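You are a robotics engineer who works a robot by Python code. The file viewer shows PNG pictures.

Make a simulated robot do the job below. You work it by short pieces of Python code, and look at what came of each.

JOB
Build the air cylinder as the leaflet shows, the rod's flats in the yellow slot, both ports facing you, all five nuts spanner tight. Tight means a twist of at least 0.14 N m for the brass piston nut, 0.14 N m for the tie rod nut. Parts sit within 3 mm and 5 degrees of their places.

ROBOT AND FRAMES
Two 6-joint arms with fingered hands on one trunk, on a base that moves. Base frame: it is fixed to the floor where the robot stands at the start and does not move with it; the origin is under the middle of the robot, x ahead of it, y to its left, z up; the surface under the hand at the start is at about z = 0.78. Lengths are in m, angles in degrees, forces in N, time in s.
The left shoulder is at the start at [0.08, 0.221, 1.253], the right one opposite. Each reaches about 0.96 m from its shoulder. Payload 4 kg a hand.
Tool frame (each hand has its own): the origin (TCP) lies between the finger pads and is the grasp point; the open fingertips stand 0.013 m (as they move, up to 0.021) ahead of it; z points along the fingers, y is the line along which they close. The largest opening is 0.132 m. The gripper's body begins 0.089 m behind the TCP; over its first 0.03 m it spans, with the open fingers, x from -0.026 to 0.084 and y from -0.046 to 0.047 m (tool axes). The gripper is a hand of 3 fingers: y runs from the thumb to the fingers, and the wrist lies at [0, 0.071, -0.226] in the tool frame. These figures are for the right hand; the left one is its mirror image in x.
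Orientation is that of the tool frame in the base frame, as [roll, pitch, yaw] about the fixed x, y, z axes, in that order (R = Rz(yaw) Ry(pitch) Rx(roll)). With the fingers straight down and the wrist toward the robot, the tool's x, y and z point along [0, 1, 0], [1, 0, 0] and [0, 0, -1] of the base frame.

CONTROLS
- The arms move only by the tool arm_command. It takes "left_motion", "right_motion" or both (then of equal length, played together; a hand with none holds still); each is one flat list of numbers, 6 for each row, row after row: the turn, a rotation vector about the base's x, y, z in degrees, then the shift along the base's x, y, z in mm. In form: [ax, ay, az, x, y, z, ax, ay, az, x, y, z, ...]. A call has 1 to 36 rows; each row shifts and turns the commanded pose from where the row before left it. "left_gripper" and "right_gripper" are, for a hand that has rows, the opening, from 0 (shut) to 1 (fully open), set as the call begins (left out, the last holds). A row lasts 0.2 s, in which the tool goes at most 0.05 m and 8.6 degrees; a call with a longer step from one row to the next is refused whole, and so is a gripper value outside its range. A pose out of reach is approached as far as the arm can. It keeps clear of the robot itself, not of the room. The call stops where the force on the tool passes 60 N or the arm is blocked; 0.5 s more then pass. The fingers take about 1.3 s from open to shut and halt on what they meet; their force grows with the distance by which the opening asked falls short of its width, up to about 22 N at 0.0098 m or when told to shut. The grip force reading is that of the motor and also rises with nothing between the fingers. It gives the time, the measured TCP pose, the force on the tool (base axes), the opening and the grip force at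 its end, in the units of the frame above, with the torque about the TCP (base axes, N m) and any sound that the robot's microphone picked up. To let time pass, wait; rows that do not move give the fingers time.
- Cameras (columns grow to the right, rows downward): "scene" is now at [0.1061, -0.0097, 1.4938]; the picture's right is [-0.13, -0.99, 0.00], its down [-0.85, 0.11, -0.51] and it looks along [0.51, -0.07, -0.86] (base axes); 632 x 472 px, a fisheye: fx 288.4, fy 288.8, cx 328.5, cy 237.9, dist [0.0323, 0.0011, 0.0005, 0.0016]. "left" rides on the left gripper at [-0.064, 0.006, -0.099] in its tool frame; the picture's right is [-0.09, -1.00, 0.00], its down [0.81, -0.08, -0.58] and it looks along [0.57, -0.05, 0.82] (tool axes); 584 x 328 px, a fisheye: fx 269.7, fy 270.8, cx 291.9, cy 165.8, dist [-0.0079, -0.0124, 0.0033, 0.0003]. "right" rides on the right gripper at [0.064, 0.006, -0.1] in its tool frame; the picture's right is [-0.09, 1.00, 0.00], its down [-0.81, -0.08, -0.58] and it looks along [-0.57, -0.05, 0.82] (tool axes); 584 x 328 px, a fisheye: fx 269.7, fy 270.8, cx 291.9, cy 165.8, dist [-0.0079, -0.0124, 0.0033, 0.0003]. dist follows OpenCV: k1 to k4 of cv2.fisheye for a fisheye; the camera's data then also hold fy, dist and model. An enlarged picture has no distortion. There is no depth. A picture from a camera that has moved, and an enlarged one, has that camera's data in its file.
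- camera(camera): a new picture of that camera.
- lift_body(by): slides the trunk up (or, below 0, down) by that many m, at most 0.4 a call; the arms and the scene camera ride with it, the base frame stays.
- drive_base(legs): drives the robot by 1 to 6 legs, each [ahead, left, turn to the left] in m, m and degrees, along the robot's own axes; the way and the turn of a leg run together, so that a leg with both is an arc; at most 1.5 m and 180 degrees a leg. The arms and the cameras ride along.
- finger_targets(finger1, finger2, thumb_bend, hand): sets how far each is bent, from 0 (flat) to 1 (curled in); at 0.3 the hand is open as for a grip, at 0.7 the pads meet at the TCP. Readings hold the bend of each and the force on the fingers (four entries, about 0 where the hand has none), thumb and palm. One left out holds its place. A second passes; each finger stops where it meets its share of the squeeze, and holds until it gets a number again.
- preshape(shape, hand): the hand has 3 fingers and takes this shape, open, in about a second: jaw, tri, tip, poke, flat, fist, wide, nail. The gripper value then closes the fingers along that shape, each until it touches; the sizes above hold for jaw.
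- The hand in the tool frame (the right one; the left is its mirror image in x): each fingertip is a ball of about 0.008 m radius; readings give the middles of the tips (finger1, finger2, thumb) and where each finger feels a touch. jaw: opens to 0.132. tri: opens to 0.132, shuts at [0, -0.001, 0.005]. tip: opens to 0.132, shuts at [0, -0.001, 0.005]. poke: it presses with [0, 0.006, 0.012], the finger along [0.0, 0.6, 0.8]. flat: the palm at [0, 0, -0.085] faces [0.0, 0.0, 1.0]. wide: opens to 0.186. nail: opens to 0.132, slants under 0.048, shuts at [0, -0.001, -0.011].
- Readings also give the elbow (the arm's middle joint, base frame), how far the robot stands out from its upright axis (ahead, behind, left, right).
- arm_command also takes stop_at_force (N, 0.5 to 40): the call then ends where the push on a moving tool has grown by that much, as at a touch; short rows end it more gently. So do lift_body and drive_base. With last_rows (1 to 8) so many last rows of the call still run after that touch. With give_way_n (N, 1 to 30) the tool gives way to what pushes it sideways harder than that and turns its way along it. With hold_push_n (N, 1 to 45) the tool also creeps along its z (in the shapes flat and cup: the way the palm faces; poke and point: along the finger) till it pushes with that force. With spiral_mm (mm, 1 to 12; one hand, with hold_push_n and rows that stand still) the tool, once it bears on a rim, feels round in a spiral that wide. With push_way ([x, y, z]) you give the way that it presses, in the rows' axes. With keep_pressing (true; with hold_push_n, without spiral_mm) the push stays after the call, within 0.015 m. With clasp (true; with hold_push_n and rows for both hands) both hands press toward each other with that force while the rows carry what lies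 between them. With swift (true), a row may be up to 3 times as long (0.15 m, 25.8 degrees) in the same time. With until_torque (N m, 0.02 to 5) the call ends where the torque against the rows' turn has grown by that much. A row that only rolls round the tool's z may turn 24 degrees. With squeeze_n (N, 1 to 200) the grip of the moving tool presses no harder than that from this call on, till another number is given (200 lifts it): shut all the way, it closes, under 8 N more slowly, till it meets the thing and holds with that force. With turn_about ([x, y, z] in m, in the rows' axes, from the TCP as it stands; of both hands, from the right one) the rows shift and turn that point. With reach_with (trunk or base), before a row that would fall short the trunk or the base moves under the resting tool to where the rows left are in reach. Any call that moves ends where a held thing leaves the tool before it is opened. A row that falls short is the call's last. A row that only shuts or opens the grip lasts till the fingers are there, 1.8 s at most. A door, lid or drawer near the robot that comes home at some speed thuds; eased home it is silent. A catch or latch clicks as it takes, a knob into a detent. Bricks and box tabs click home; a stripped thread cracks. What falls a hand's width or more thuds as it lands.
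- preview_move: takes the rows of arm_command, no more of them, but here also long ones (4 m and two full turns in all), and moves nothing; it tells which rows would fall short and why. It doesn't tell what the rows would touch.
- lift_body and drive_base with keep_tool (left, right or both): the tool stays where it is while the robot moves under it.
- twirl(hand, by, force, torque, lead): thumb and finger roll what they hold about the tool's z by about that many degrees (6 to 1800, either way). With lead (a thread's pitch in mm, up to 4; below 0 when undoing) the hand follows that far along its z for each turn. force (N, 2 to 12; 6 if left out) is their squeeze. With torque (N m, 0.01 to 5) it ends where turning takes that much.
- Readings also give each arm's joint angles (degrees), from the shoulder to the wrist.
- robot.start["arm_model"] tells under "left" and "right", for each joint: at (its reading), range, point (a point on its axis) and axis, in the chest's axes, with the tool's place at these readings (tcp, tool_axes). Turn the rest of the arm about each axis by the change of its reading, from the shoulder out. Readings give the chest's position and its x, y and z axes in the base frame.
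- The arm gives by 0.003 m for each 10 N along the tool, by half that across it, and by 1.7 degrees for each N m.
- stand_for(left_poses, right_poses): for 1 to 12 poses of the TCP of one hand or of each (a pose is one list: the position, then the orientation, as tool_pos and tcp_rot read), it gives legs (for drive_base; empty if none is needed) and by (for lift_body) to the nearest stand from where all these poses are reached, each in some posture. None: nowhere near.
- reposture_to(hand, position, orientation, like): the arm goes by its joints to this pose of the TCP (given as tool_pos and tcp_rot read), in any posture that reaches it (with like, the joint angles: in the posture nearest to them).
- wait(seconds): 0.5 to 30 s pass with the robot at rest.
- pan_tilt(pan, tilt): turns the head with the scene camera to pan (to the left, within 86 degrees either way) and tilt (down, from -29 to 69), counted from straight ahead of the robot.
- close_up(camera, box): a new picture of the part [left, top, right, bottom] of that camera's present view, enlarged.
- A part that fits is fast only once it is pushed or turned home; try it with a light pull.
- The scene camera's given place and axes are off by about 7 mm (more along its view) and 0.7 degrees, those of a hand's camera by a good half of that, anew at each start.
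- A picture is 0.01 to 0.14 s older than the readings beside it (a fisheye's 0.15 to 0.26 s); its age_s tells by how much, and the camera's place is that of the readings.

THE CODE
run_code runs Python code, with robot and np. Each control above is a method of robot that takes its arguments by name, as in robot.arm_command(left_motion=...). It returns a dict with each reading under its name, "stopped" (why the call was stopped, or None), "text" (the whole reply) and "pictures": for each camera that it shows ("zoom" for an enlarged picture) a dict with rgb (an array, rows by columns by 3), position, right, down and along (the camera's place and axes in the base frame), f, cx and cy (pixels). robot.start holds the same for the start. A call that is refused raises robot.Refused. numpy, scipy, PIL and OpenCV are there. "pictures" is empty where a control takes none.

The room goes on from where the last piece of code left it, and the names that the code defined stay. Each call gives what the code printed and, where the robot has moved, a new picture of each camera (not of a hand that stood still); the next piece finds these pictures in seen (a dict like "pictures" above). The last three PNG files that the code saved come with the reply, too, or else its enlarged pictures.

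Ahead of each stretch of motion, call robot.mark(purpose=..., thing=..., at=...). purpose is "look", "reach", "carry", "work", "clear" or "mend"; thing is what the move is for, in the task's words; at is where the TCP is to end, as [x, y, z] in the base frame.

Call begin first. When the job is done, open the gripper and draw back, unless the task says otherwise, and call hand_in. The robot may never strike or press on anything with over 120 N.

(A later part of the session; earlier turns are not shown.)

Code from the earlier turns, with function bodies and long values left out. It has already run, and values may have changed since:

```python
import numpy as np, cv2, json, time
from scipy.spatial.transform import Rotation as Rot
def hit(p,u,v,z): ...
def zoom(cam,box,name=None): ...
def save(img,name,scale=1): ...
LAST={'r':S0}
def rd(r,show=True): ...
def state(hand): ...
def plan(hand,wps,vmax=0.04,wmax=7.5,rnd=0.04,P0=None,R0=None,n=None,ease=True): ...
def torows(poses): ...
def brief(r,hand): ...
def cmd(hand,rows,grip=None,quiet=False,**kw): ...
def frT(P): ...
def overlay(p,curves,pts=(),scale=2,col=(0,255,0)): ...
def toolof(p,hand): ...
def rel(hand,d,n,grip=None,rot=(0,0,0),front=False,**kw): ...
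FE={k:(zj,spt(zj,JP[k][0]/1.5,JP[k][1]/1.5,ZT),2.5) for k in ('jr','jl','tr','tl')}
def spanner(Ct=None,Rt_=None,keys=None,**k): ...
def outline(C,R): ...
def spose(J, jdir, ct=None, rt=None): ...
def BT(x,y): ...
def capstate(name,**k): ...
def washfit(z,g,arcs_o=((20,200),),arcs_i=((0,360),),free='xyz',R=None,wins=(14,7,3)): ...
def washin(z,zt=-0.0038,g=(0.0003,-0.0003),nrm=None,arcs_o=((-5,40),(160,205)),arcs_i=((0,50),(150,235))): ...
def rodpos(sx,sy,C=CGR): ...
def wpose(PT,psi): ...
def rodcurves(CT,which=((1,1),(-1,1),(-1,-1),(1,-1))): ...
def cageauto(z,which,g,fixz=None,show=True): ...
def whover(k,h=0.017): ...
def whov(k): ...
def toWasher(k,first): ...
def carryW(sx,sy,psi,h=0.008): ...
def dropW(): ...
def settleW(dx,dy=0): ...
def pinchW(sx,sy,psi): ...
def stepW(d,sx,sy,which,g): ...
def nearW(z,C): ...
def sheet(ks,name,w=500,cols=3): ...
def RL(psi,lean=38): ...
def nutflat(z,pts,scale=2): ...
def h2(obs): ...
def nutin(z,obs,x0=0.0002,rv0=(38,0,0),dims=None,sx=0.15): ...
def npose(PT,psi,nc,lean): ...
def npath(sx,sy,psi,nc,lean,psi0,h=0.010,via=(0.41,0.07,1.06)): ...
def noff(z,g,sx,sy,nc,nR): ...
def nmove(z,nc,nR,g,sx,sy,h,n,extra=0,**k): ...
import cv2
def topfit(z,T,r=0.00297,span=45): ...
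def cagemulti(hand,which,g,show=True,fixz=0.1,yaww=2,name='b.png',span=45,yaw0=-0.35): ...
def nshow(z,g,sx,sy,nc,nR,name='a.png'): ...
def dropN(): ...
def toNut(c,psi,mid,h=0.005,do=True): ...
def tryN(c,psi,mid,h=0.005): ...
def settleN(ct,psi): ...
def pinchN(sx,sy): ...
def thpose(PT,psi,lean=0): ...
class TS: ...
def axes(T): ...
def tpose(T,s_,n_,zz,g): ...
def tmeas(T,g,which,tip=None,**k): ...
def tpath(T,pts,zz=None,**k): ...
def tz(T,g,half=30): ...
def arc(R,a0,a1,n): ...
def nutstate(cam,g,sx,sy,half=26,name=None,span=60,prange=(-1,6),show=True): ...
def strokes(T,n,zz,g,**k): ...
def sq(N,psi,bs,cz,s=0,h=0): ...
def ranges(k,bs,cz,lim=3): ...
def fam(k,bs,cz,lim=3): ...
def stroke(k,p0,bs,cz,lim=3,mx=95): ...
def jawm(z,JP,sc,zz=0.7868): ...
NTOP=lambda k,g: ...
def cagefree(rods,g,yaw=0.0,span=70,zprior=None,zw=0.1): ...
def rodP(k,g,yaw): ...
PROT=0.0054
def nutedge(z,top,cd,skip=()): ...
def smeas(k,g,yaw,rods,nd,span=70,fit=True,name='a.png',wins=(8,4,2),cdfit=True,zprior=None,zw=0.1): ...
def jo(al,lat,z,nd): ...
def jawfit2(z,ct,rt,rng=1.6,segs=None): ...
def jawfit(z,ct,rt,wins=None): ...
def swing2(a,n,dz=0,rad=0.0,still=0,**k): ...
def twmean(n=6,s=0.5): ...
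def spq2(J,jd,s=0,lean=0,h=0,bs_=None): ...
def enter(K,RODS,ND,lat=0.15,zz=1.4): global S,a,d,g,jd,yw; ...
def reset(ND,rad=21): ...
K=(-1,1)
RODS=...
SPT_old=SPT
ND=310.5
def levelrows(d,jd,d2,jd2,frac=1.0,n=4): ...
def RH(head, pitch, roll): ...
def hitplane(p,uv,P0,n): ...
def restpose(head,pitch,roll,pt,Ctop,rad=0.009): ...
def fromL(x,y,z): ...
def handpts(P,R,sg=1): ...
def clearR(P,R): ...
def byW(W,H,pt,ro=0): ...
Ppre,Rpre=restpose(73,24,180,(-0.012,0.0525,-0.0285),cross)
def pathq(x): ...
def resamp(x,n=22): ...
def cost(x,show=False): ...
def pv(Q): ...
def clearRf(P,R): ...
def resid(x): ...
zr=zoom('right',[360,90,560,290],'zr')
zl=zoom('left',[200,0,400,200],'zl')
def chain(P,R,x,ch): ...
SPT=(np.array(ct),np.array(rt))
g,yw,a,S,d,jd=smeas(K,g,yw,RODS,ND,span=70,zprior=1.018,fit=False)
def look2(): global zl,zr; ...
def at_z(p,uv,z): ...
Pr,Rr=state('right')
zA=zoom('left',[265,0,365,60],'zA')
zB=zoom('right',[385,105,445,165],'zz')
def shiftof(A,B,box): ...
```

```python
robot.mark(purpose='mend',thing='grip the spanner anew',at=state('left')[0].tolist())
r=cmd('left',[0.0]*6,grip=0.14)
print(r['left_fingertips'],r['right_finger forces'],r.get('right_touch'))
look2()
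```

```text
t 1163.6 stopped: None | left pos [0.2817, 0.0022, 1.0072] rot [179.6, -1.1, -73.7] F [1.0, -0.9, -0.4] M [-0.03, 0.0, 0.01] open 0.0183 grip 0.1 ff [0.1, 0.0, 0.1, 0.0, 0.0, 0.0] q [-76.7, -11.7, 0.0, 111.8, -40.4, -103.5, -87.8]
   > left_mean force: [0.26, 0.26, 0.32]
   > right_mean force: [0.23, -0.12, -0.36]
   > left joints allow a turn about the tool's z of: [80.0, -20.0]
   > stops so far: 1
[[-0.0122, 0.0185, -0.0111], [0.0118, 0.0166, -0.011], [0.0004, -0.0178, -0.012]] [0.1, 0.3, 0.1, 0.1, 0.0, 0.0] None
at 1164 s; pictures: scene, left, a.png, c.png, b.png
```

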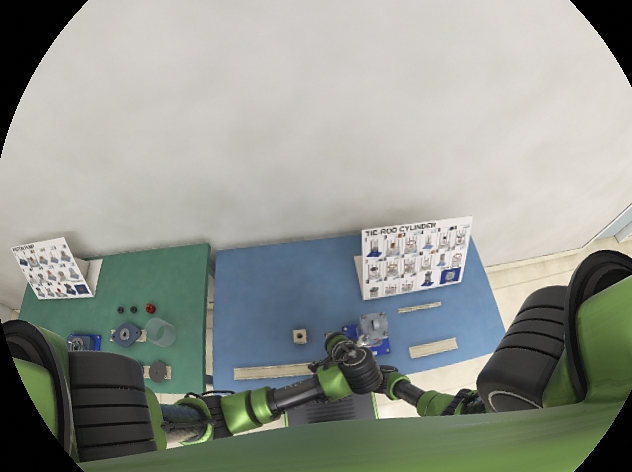

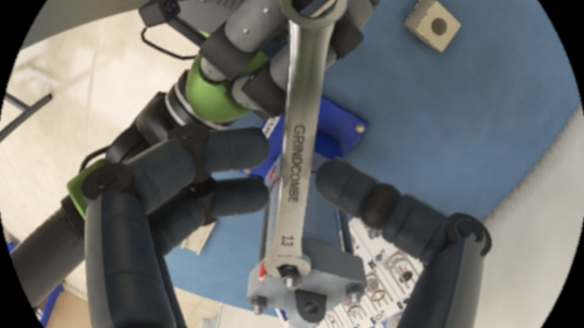

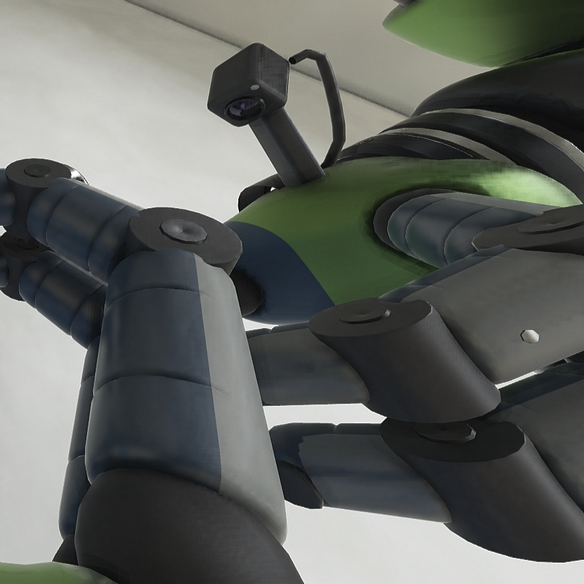

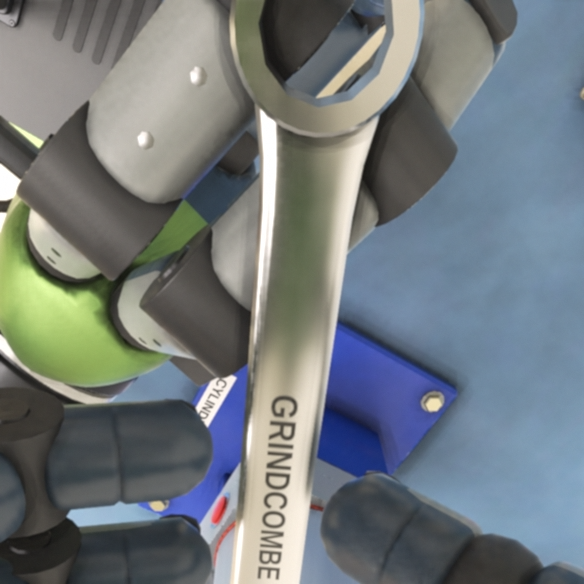

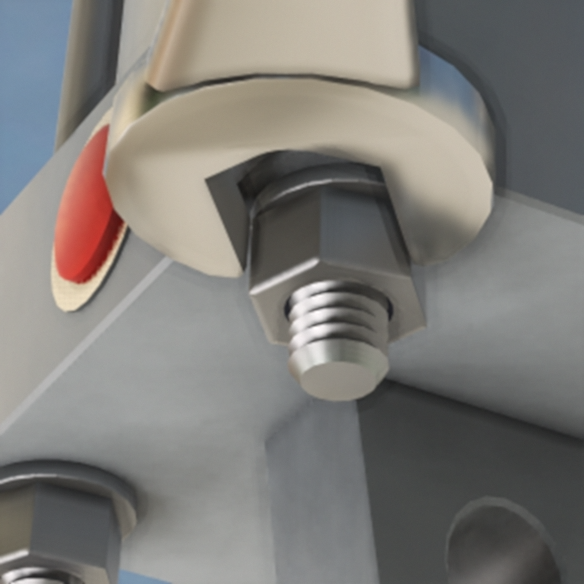

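```python
ct,rt,a=spanner(SPT[0]+[0,-0.001,0],SPT[1])
PL,RLc=state('left'); Pr,Rr=state('right')
Cw,Rw=PL+RLc@ct,RLc@rt
save(overlay(a,outline(Cw,Rw)),'a.png')
# shank centre line in the tool frame from the picture
zl=zoom('left',[250,60,350,230],'zl'); save(zl['rgb'],'b.png')
FING=[(0.0155,-0.011),(0.035,-0.018),(0.053,-0.046),(0.03,-0.092)]
def segd(A,B,C,D):
    s=np.linspace(0,1,25)[:,None]; return np.linalg.norm((A+(B-A)*s)[:,None]-(C+(D-C)*s)[None],axis=2).min()
def fingd(P,R):
    o=[]
    for xr in (0.012,-0.012):
        for k in (1,2):
            A,B=[Pr+Rr@np.array([xr,*FING[j]]) for j in (k,k+1)]
            o.append(min(segd(A,B,P+R@np.array([-0.012,*u]),P+R@np.array([-0.012,*v])) for u,v in (((0.012,-0.011),(0.038,-0.017)),((0.038,-0.017),(0.056,-0.046))))-0.019)
    return (np.array(o)*1000).round(1)
# wanted seat: shank along tool x, centred between the pads, its middle at the pads' height
sh=np.array([FE['13'][1],FE['BE'][1],FE['G'][1]]); ax=(sh[0]-sh[2])/np.linalg.norm(sh[0]-sh[2]); print('shank dir in spanner frame',ax,np.degrees(np.arctan2(ax[1],ax[0])))
print('features in tool',((ct+sh@rt.T)*1000).round(1))
print('old seat',((SPT_old[0]+sh@SPT_old[1].T)*1000).round(1))
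for fw in (0,0.005,0.008,0.011):
    print(fw,fingd(PL+RLc@np.array([fw,0,0.0098]),RLc))
```

```text
{'jr': 0.99, 'jl': 0.9, 'tr': 0.75, '13': 0.99, 'G': 0.91, 'BE': 0.97} res 10.3
jaw in tool [82.8 -5.2 -1.8] jaw dir/up in tool [ 0.956 -0.292  0.038] [ 0.049  0.031 -0.998] | bench [ 0.3179 -0.0355  1.0118] dir -49.3 up [-0.011 -0.038  0.999]
shank dir in spanner frame [ 0.9611 -0.276   0.    ] -16.023508140176368
features in tool [[ 53.6  -2.6  -2.4]
 [ 17.8  -2.4  -4.1]
 [-17.8  -1.4  -5.8]]
old seat [[ 54.6  -3.2  -5.9]
 [ 18.8  -3.2  -6.5]
 [-16.9  -2.5  -7.1]]
0 [16.4 16.4  0.8  0.8]
0.005 [21.1 21.   5.3  5.3]
0.008 [23.9 23.8  8.1  8. ]
0.011 [26.8 26.5 10.9 10.8]
at 1164 s; pictures: a.png, b.png
```

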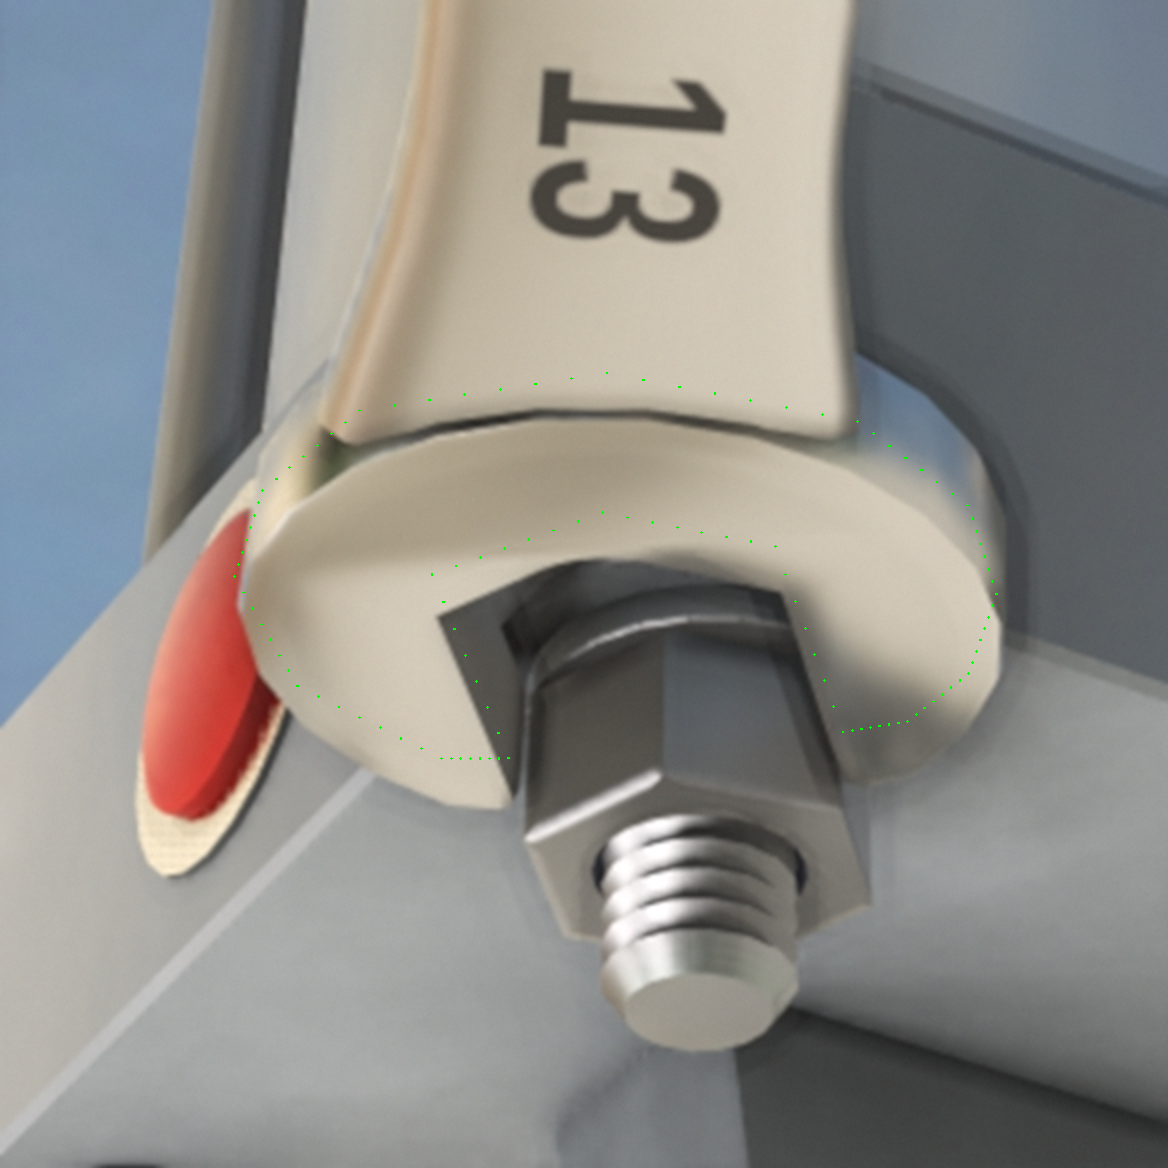

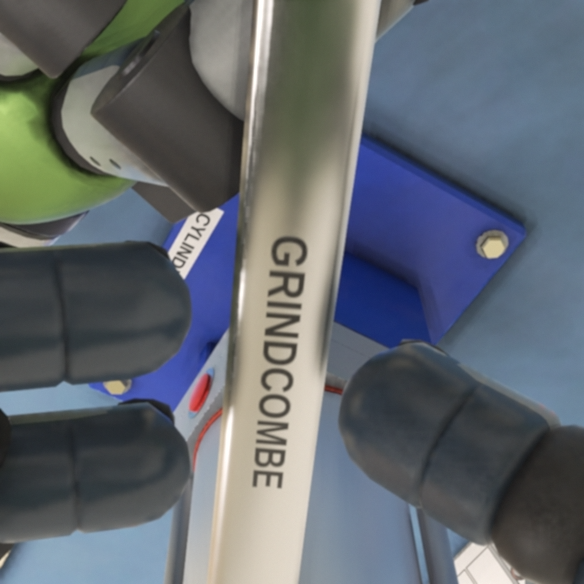

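```python
Pc,Rc=a['tool']; Cw,Rw=Pc+Rc@ct,Rc@rt
Gs=sh[2]+(sh[1]-sh[2])*((17.8+8.5)/35.6)      # grip point on the shank's top, spanner frame
A_s=np.c_[ax,np.cross([0,0,1.],ax),[0,0,1.]]
xd=np.array([1,-0.0098,0.0168]); xd/=np.linalg.norm(xd); up=np.array([0.0168,0.03,-1.]); up-=xd*(up@xd); up/=np.linalg.norm(up)
rt2=np.c_[xd,np.cross(up,xd),up]@A_s.T; ct2=np.array([0,-0.00285,-0.0151])-rt2@Gs
Rn=Rw@rt2.T; Pn=Cw-Rn@ct2
rv=np.degrees(Rot.from_matrix(Rn@Rc.T).as_rotvec()); dd=(Pn-Pc)*1000
print(ct2*1000,rv,Rc.T@dd,fingd(PL+dd/1000,Rn@Rc.T@RLc))
rows=[]
for fh,fv in ((0.45,0.1),(0.4,0.25),(0.15,0.3),(0,0.22),(0,0.13)): rows+=[*(rv*fh),dd[0]*fh,dd[1]*fh,dd[2]*fv]
rows=[float(x) for x in rows]
print(robot.preview_move(left_motion=rows)['text'].split('\n')[0])
robot.mark(purpose='mend',thing='grip the spanner anew',at=(PL+dd/1000).tolist())
r=cmd('left',rows,grip=0.2,stop_at_force=3)
print(r['left_fingertips'],r['right_finger forces'],r.get('right_touch'))
ct,rt,a=spanner(ct2,rt2); print('features in tool',((ct+sh@rt.T)*1000).round(1))
P,R=a['tool']; save(overlay(a,outline(P+R@ct,R@rt)),'a.png')
zl=zoom('left',[230,60,370,230],'zl'); save(zl['rgb'],'b.png')
zr=zoom('right',[440,170,580,310],'zr'); save(zr['rgb'],'c.png')
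```

```text
[ 74.2984  -5.3876 -14.7065] [1.7598 0.4402 0.4076] [ 8.0674  0.739  10.5159] [24.4 24.2  8.5  8.3]
every row is in reach
t 1165.2 stopped: None | left pos [0.2838, -0.0063, 0.9984] rot [179.6, 0.9, -73.3] F [0.2, -0.5, 0.5] M [0.02, -0.03, -0.05] open 0.0266 grip 0.0 ff [0.0, 0.0, 0.0, 0.1, 0.0, 0.1] q [-76.2, -9.3, 0.0, 107.9, -40.1, -103.7, -88.1]
   > left joints allow a turn about the tool's z of: [80.0, -10.0]
   > stops so far: 1
[[-0.0116, 0.0211, -0.0111], [0.0126, 0.0207, -0.0112], [0.0003, -0.0226, -0.0114]] [0.2, 0.3, 0.0, 0.0, 0.0, 0.0] None
{'jr': 0.99, 'jl': 0.91, 'tr': 0.75, '13': 0.99, 'G': 0.7, 'BE': 0.97} res 10.5
jaw in tool [ 73.   -4.8 -13.5] jaw dir/up in tool [ 0.959 -0.284  0.003] [ 0.014  0.036 -0.999] | bench [ 0.3176 -0.0356  1.0112] dir -49.4 up [-0.017 -0.038  0.999]
features in tool [[ 43.8  -2.5 -13. ]
 [  8.   -2.5 -13.5]
 [-27.8  -1.9 -14. ]]
at 1165 s; pictures: scene, left, a.png, b.png, c.png
```

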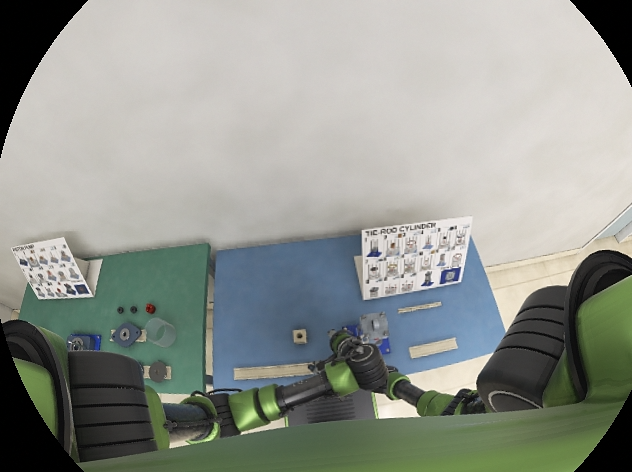

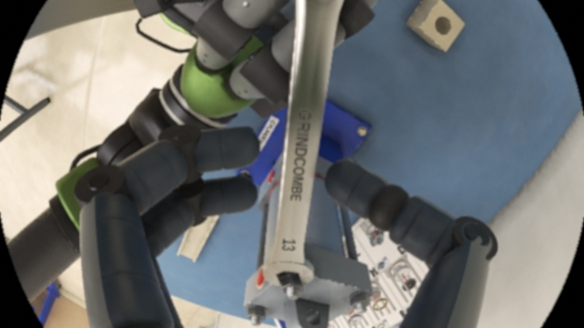

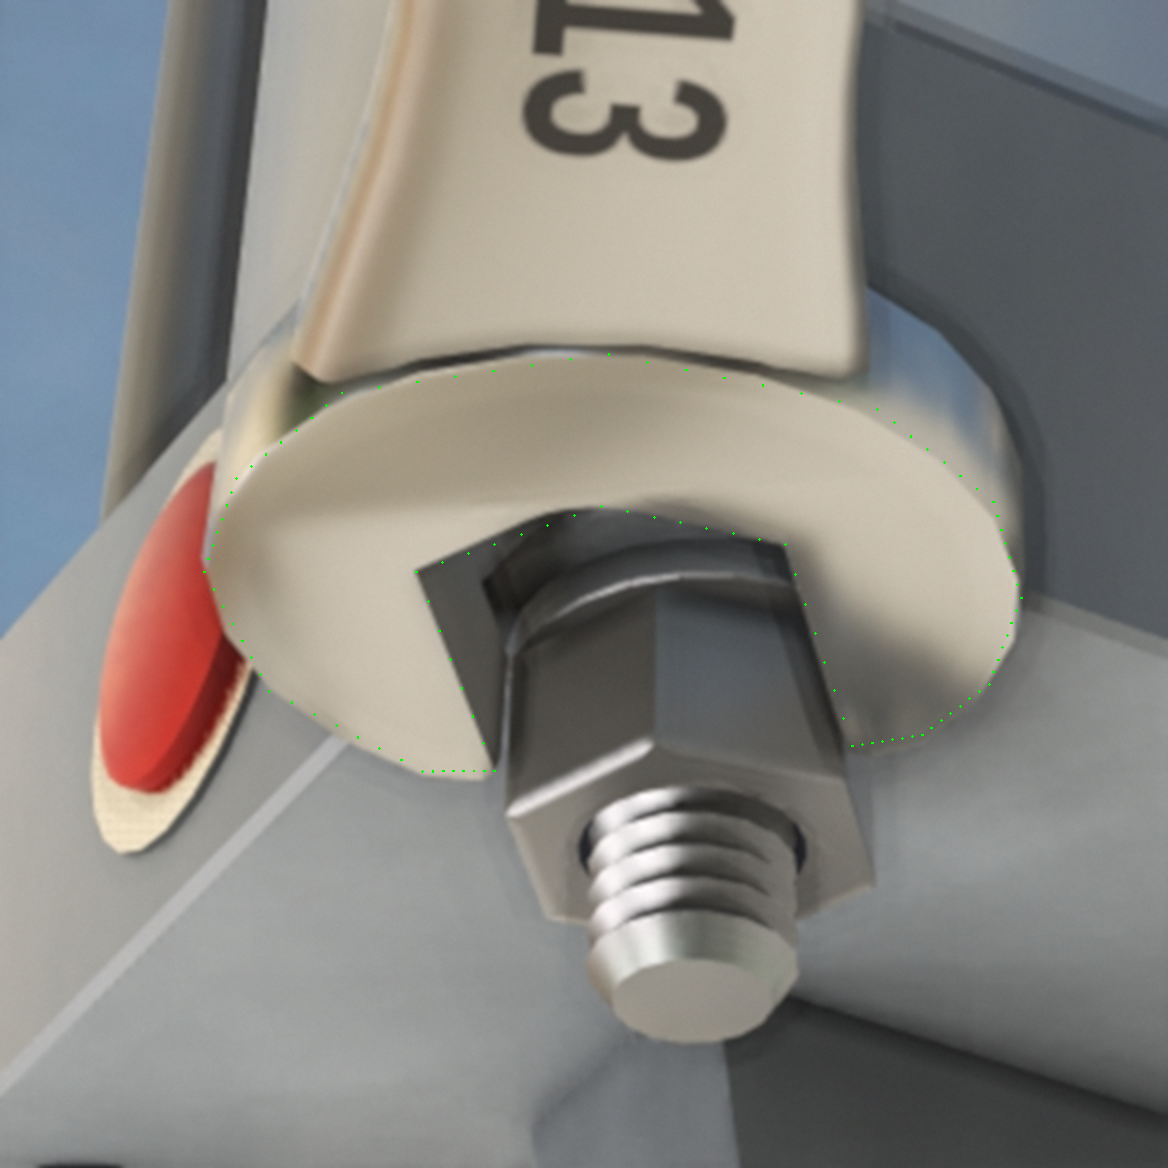

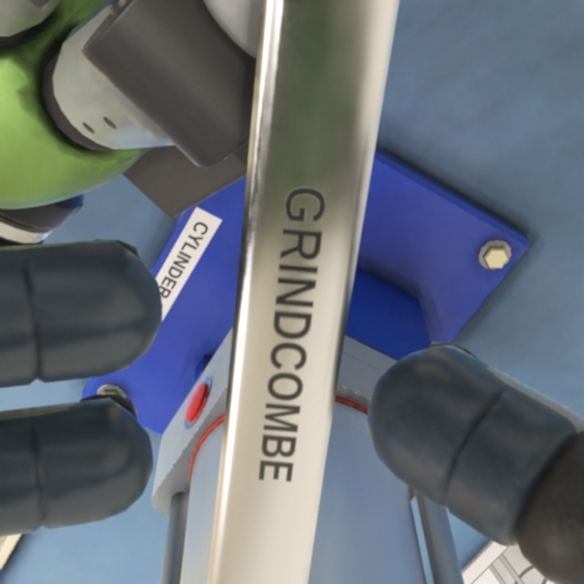

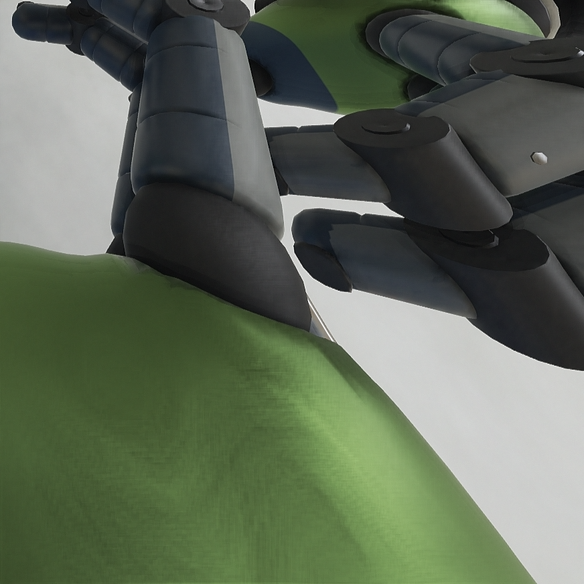

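```python
zl['tool']=toolof(zl,'left'); Pc,Rc=zl['tool']
def tl(uv,z=-0.013): return (Rc.T@(hitplane(zl,uv,Pc+Rc@np.array([0,0,z]),Rc[:,2])-Pc)*1000).round(1)
for nm,uv in (('f1',(161,310)),('f2',(152,462)),('th',(369,412)),('shL',(236,310)),('shL',(226,412)),('shL',(221,462)),('shR',(351,310)),('shR',(334,412)),('shR',(327,462))): print(nm,tl(uv))
```

```text
f1 [-13.2  13.  -13. ]
f2 [ 10.   13.6 -13. ]
th [ -0.8 -13.2 -13. ]
shL [-14.    4.4 -13. ]
shL [  0.9   4.5 -13. ]
shL [  9.2   4.6 -13. ]
shR [-15.3  -8.7 -13. ]
shR [ -0.4  -8.9 -13. ]
shR [  7.9  -9.1 -13. ]
at 1165 s; pictures: none, as the robot has not moved
```

```python
PL,RLc=state('left'); dv=RLc@np.array([0,-0.0021,0.0012])
r=cmd('left',[0,0,0,*(dv*1000/3)]*3,grip=0.165,stop_at_force=3)
ct,rt,a=spanner(ct+[0,0.002,-0.001],rt); print('features in tool',((ct+sh@rt.T)*1000).round(1)); print(r['left_fingertips'])
zl=zoom('left',[230,60,370,230],'zl'); save(zl['rgb'],'b.png')
```

```text
t 1166.4 stopped: None | left pos [0.286, -0.0066, 0.997] rot [179.6, 0.9, -73.3] F [-0.1, 0.1, -0.1] M [-0.03, -0.02, 0.01] open 0.0212 grip 0.0 ff [0.0, 0.0, 0.0, 0.0, 0.1, 0.0] q [-75.8, -9.3, 0.0, 107.8, -40.1, -103.4, -88.4]
   > left joints allow a turn about the tool's z of: [80.0, -20.0]
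   > stops so far: 1
{'jr': 0.99, 'jl': 0.91, 'tr': 0.76, '13': 0.99, 'G': 0.7, 'BE': 0.96} res 13.6
jaw in tool [ 73.2  -3.9 -14.8] jaw dir/up in tool [ 0.959 -0.284  0.004] [ 0.015  0.035 -0.999] | bench [ 0.3181 -0.0362  1.0114] dir -49.3 up [-0.015 -0.039  0.999]
features in tool [[ 44.   -1.5 -14.3]
 [  8.2  -1.6 -14.9]
 [-27.5  -0.9 -15.4]]
[[-0.0124, 0.0195, -0.011], [0.0122, 0.0186, -0.0107], [0.0006, -0.0205, -0.0113]]
at 1166 s; pictures: scene, left, b.png
```

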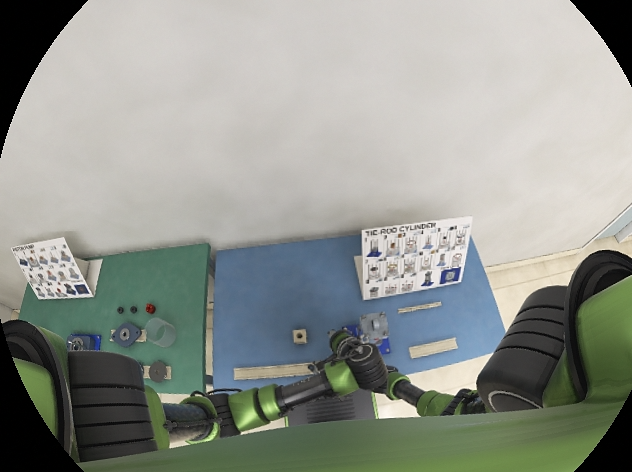

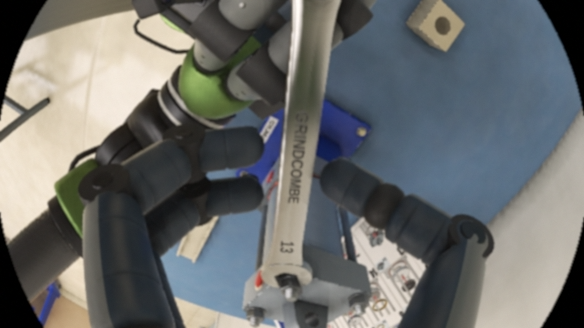

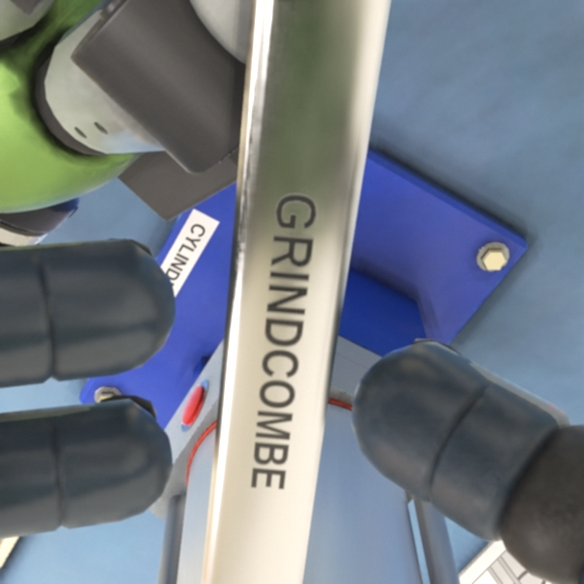

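```python
r=cmd('left',[0.0]*6,grip=0.0,squeeze_n=7.5)
print(r['left_fingertips'],r['right_finger forces'],r.get('right_touch'))
ct,rt,a=spanner(ct,rt); print('features in tool',((ct+sh@rt.T)*1000).round(1))
P,R=a['tool']; save(overlay(a,outline(P+R@ct,R@rt)),'a.png')
zl=zoom('left',[230,60,370,230],'zl'); save(zl['rgb'],'b.png')
```

```text
t 1167.5 stopped: None | left pos [0.286, -0.0064, 0.9967] rot [179.6, 0.9, -73.3] F [0.4, 0.3, 0.5] M [0.0, 0.02, -0.01] open 0.0115 grip 7.7 ff [2.9, 2.9, 0.0, 0.1, 5.8, 0.0] q [-75.8, -9.3, 0.0, 107.8, -40.1, -103.4, -88.4]
   > left_mean force: [0.07, -0.13, 0.29]
   > left_touch: [[-0.0108, 0.0078, -0.0109], [0.0123, 0.007, -0.0115], [-0.0001, -0.0057, -0.0128]]
   > right_mean force: [0.0, 0.17, -0.4]
   > left joints allow a turn about the tool's z of: [80.0, -20.0]
   > stops so far: 1
[[-0.0111, 0.0131, -0.0115], [0.011, 0.0133, -0.0104], [-0.0003, -0.0133, -0.0133]] [0.1, 0.0, 0.1, 0.0, 0.1, 0.0] None
{'jr': 0.99, 'jl': 0.9, 'tr': 0.76, '13': 0.98, 'G': 0.69, 'BE': 0.97} res 12.8
jaw in tool [ 73.3  -2.7 -14.9] jaw dir/up in tool [ 0.959 -0.285  0.006] [ 0.016  0.032 -0.999] | bench [ 0.317  -0.0366  1.0113] dir -49.3 up [-0.012 -0.038  0.999]
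features in tool [[ 44.1  -0.4 -14.5]
 [  8.3  -0.4 -15. ]
 [-27.4   0.3 -15.6]]
at 1168 s; pictures: scene, left, a.png, b.png
```

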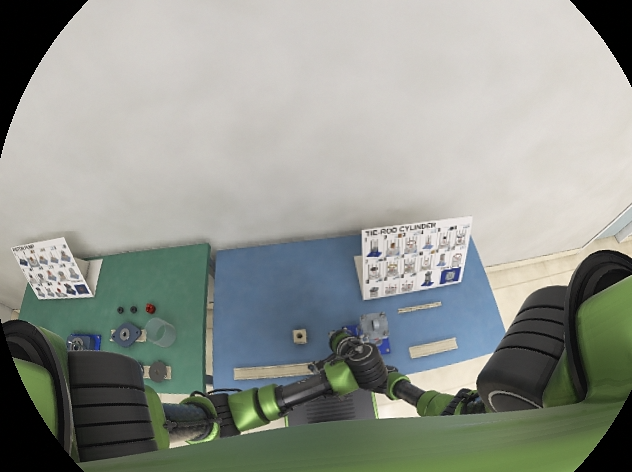

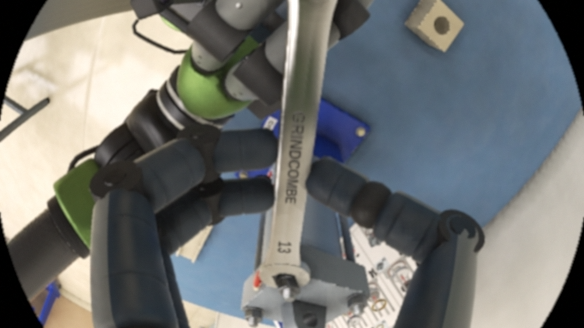

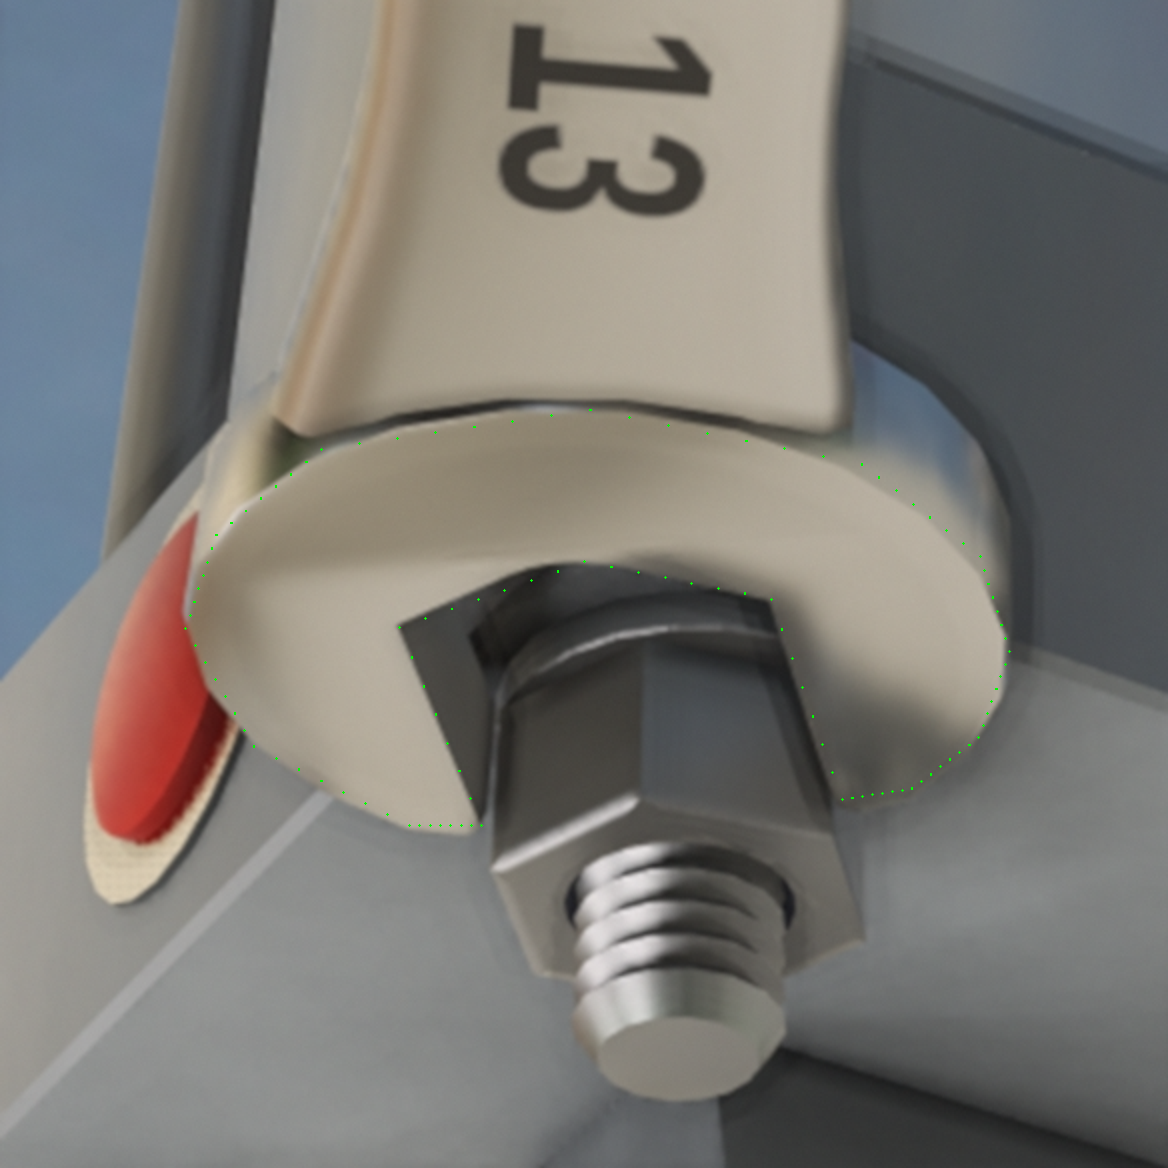

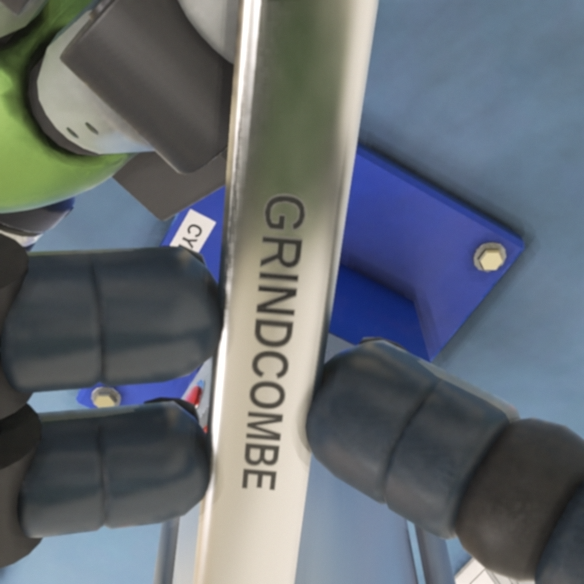

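```python
SPT=(np.array(ct),np.array(rt))
g,yw,a,S,d,jd=smeas(K,g,yw,RODS[:2],ND,span=90,zprior=1.018,fit=False)
rowsL,(Pt,Rt)=levelrows(d,jd,jo(-16.0,0.1,1.7,ND),ND,frac=0.85,n=3)
r=cmd('left',[0.0]*6,grip=0.0,squeeze_n=12)
psR=plan('right',[(Ppre+frT(np.array([-0.004,0,0.006])),Rpre)],n=6)
rowsL=[0.0]*18+rowsL
robot.mark(purpose='mend',thing='spanner level before the tie rod nut',at=Pt.tolist())
r=rd(robot.arm_command(left_motion=rowsL,right_motion=torows(psR)),False); brief(r,'left'); print(r['right_finger forces'],r['right_tool_pos'])
ct,rt,a=spanner(); SPT=(np.array(ct),np.array(rt))
g,yw,a,S,d,jd=smeas(K,g,yw,RODS[:2],ND,span=90,zprior=1.018,fit=False)
```

```text
cage [ 0.3545 -0.0759  1.0179] yaw -0.03 res 0.12
nut dir 311.0 dz -0.3 score 17.3
jaw-nut along,lat,z [-14.4   0.2  -1.1] jd 310.7 up [-0.012 -0.038  0.999]
t 1168.0 stopped: None | left pos [0.286, -0.0064, 0.9967] rot [179.6, 0.9, -73.3] F [-0.1, 0.2, 0.4] M [-0.02, 0.0, -0.02] open 0.0104 grip 12.2 ff [4.3, 4.9, 0.0, 0.0, 9.2, 0.1] q [-75.8, -9.3, 0.0, 107.8, -40.1, -103.4, -88.4]
   > left_mean force: [-0.05, 0.41, 0.01]
   > left_touch: [[-0.0118, 0.0075, -0.012], [0.012, 0.007, -0.0117], [0.0002, -0.006, -0.0133]]
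   > right_mean force: [-0.17, -0.18, -0.27]
   > left joints allow a turn about the tool's z of: [80.0, -20.0]
   > stops so far: 1
t 1169.6 stopped: None | left pos [0.2858, -0.0047, 0.9968] rot [178.9, -0.5, -73.3] F [0.4, -0.5, 0.2] M [0.03, 0.0, 0.0] open 0.0106 grip 11.7 ff [5.0, 5.2, 0.1, 0.0, 10.0, 0.0] q [-75.5, -10.3, 0.0, 109.0, -39.3, -102.3, -87.8]
   > left_touch: [[-0.0112, 0.0071, -0.0129], [0.012, 0.0073, -0.0101], [-0.0004, -0.0061, -0.0125]]
   > left joints allow a turn about the tool's z of: [80.0, -20.0]
   > right joints allow a turn about the tool's z of: [70.0, -10.0]
   > stops so far: 1
[0.1, 0.1, 0.1, 0.0, 0.1, 0.0] [0.2751, 0.0897, 0.947]
{'jr': 0.99, 'jl': 0.95, 'tr': 0.74, '13': 0.98, 'G': 0.7, 'BE': 0.97} res 3.3
jaw in tool [ 73.6  -2.6 -14.5] jaw dir/up in tool [ 0.958 -0.286  0.01 ] [ 0.028  0.057 -0.998] | bench [ 0.3166 -0.0346  1.013 ] dir -49.2 up [-0.023 -0.032  0.999]
cage [ 0.355  -0.0751  1.0179] yaw 0.23 res 0.13
nut dir 311.0 dz -0.15 score 16.8
jaw-nut along,lat,z [-16.    0.4   0.5] jd 310.8 up [-0.023 -0.032  0.999]
at 1170 s; pictures: scene, right, b.png, a.png
```

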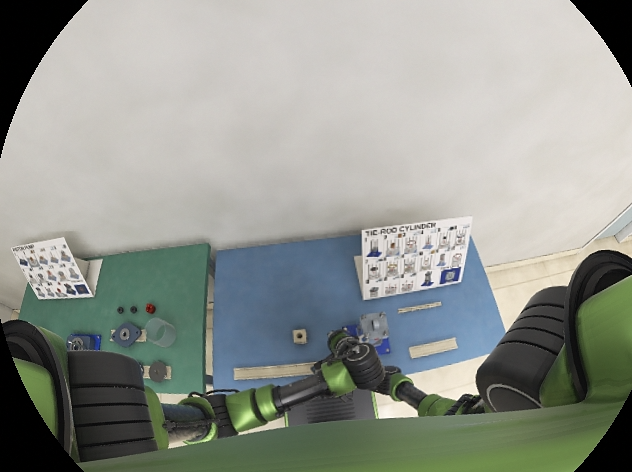

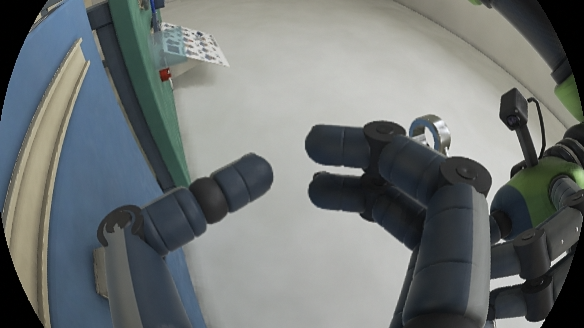

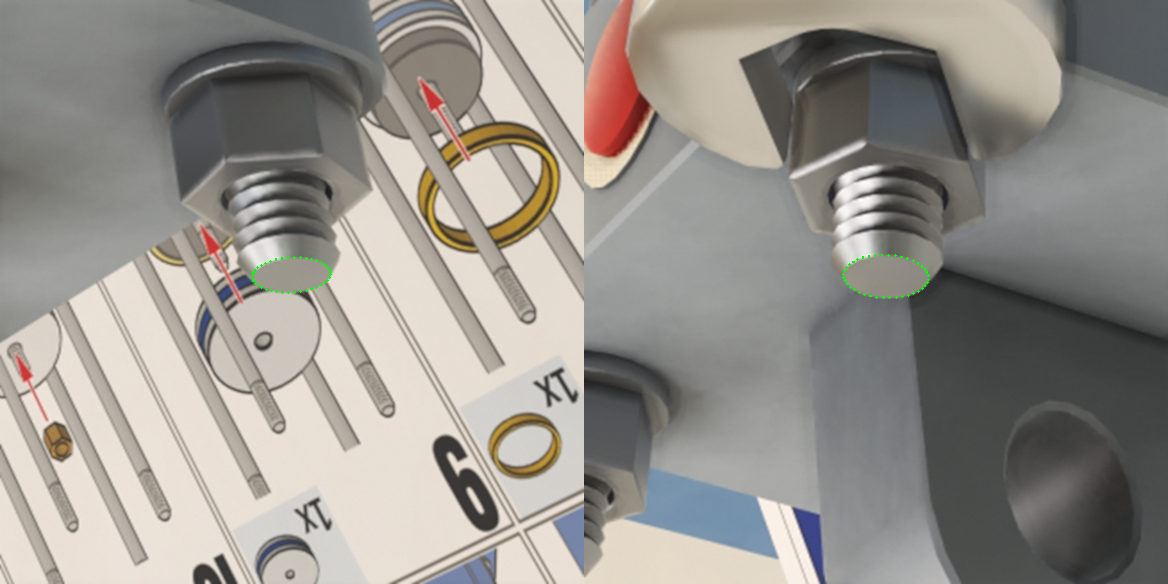

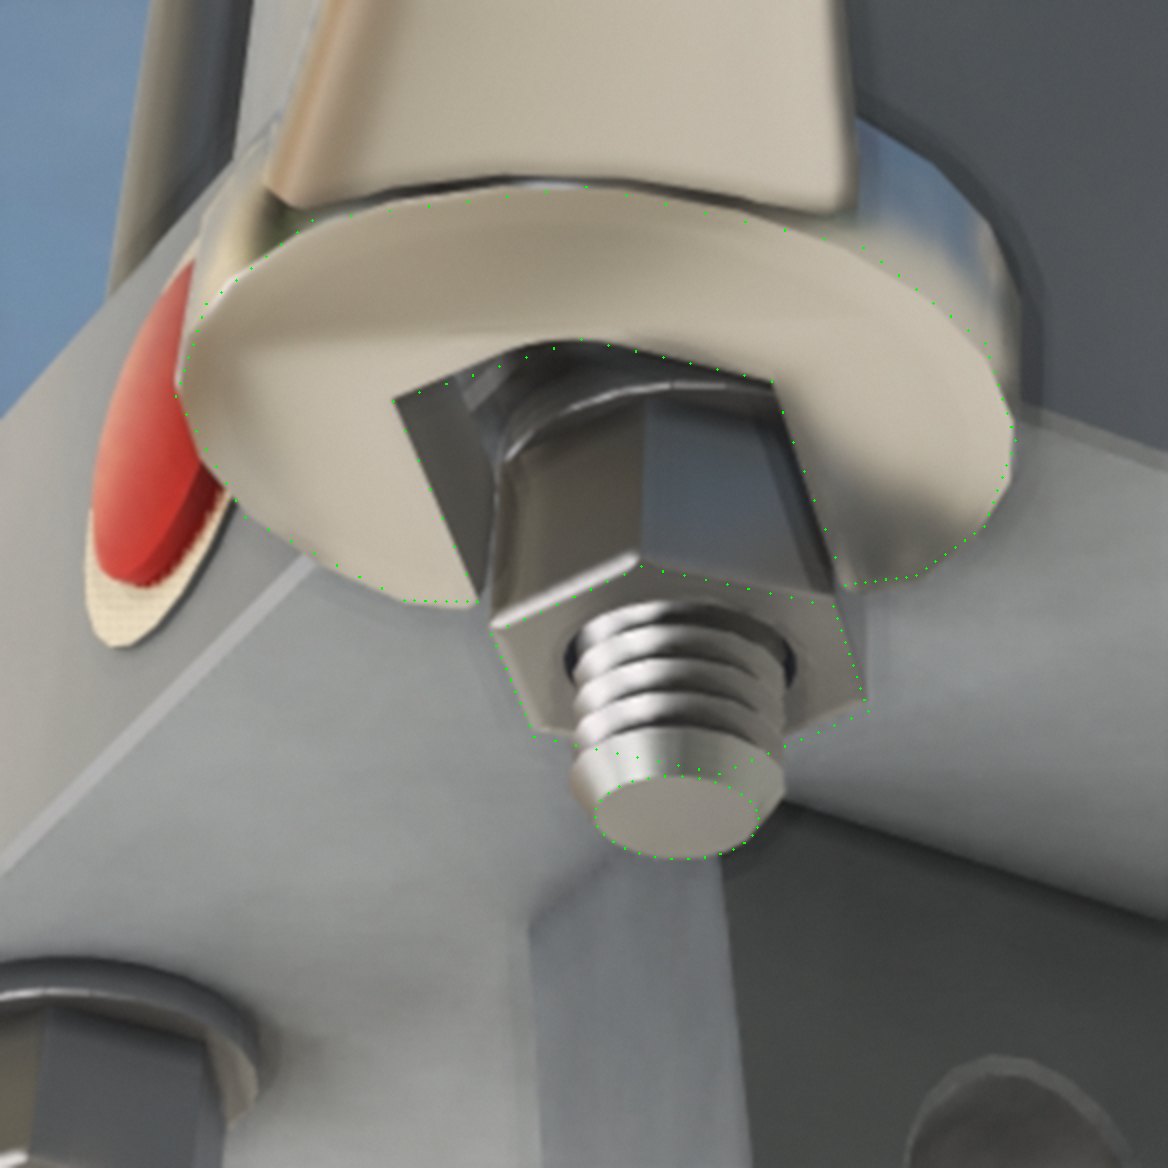

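```python
ND=310.8
rowsL,(Pt,Rt)=levelrows(d,jd,jo(-15.2,0.05,2.1,ND),ND,frac=0.9,n=3)
robot.mark(purpose='work',thing='spanner onto the near-left tie rod nut',at=spose(rodP(K,g,yw)-[0,0,PROT],ND)[0].tolist())
r=cmd('left',rowsL,stop_at_force=3)
ct,rt,a=spanner(); SPT=(np.array(ct),np.array(rt))
g,yw,a,S,d,jd=smeas(K,g,yw,RODS[:2],ND,span=70,zprior=1.018,fit=False)
```

```text
t 1170.5 stopped: None | left pos [0.2847, -0.0032, 0.9978] rot [176.9, -1.6, -73.3] F [-0.7, 0.3, 0.0] M [0.0, 0.01, 0.02] open 0.0106 grip 12.0 ff [4.9, 5.1, 0.0, 0.0, 10.1, 0.1] q [-74.4, -11.0, 0.0, 110.0, -37.5, -101.0, -87.8]
   > left_touch: [[-0.0124, 0.0075, -0.0119], [0.0125, 0.0066, -0.0105], [-0.0001, -0.0064, -0.0135]]
   > left joints allow a turn about the tool's z of: [80.0, -20.0]
   > stops so far: 1
{'jr': 0.98, 'jl': 0.98, 'tr': 0.86, '13': 0.97, 'G': 0.69, 'BE': 0.97} res 2.4
jaw in tool [ 73.3  -2.6 -14.6] jaw dir/up in tool [ 0.958 -0.287  0.016] [ 0.031  0.05  -0.998] | bench [ 0.3168 -0.0346  1.0148] dir -49.2 up [ 0.007 -0.004  1.   ]
cage [ 0.3575 -0.0764  1.0176] yaw 1.08 res 0.42
nut dir 312.8 dz -0.6 score 14.6
jaw-nut along,lat,z [-18.5   0.1   2.7] jd 310.8 up [ 0.007 -0.004  1.   ]
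at 1171 s; pictures: scene, b.png, a.png
```

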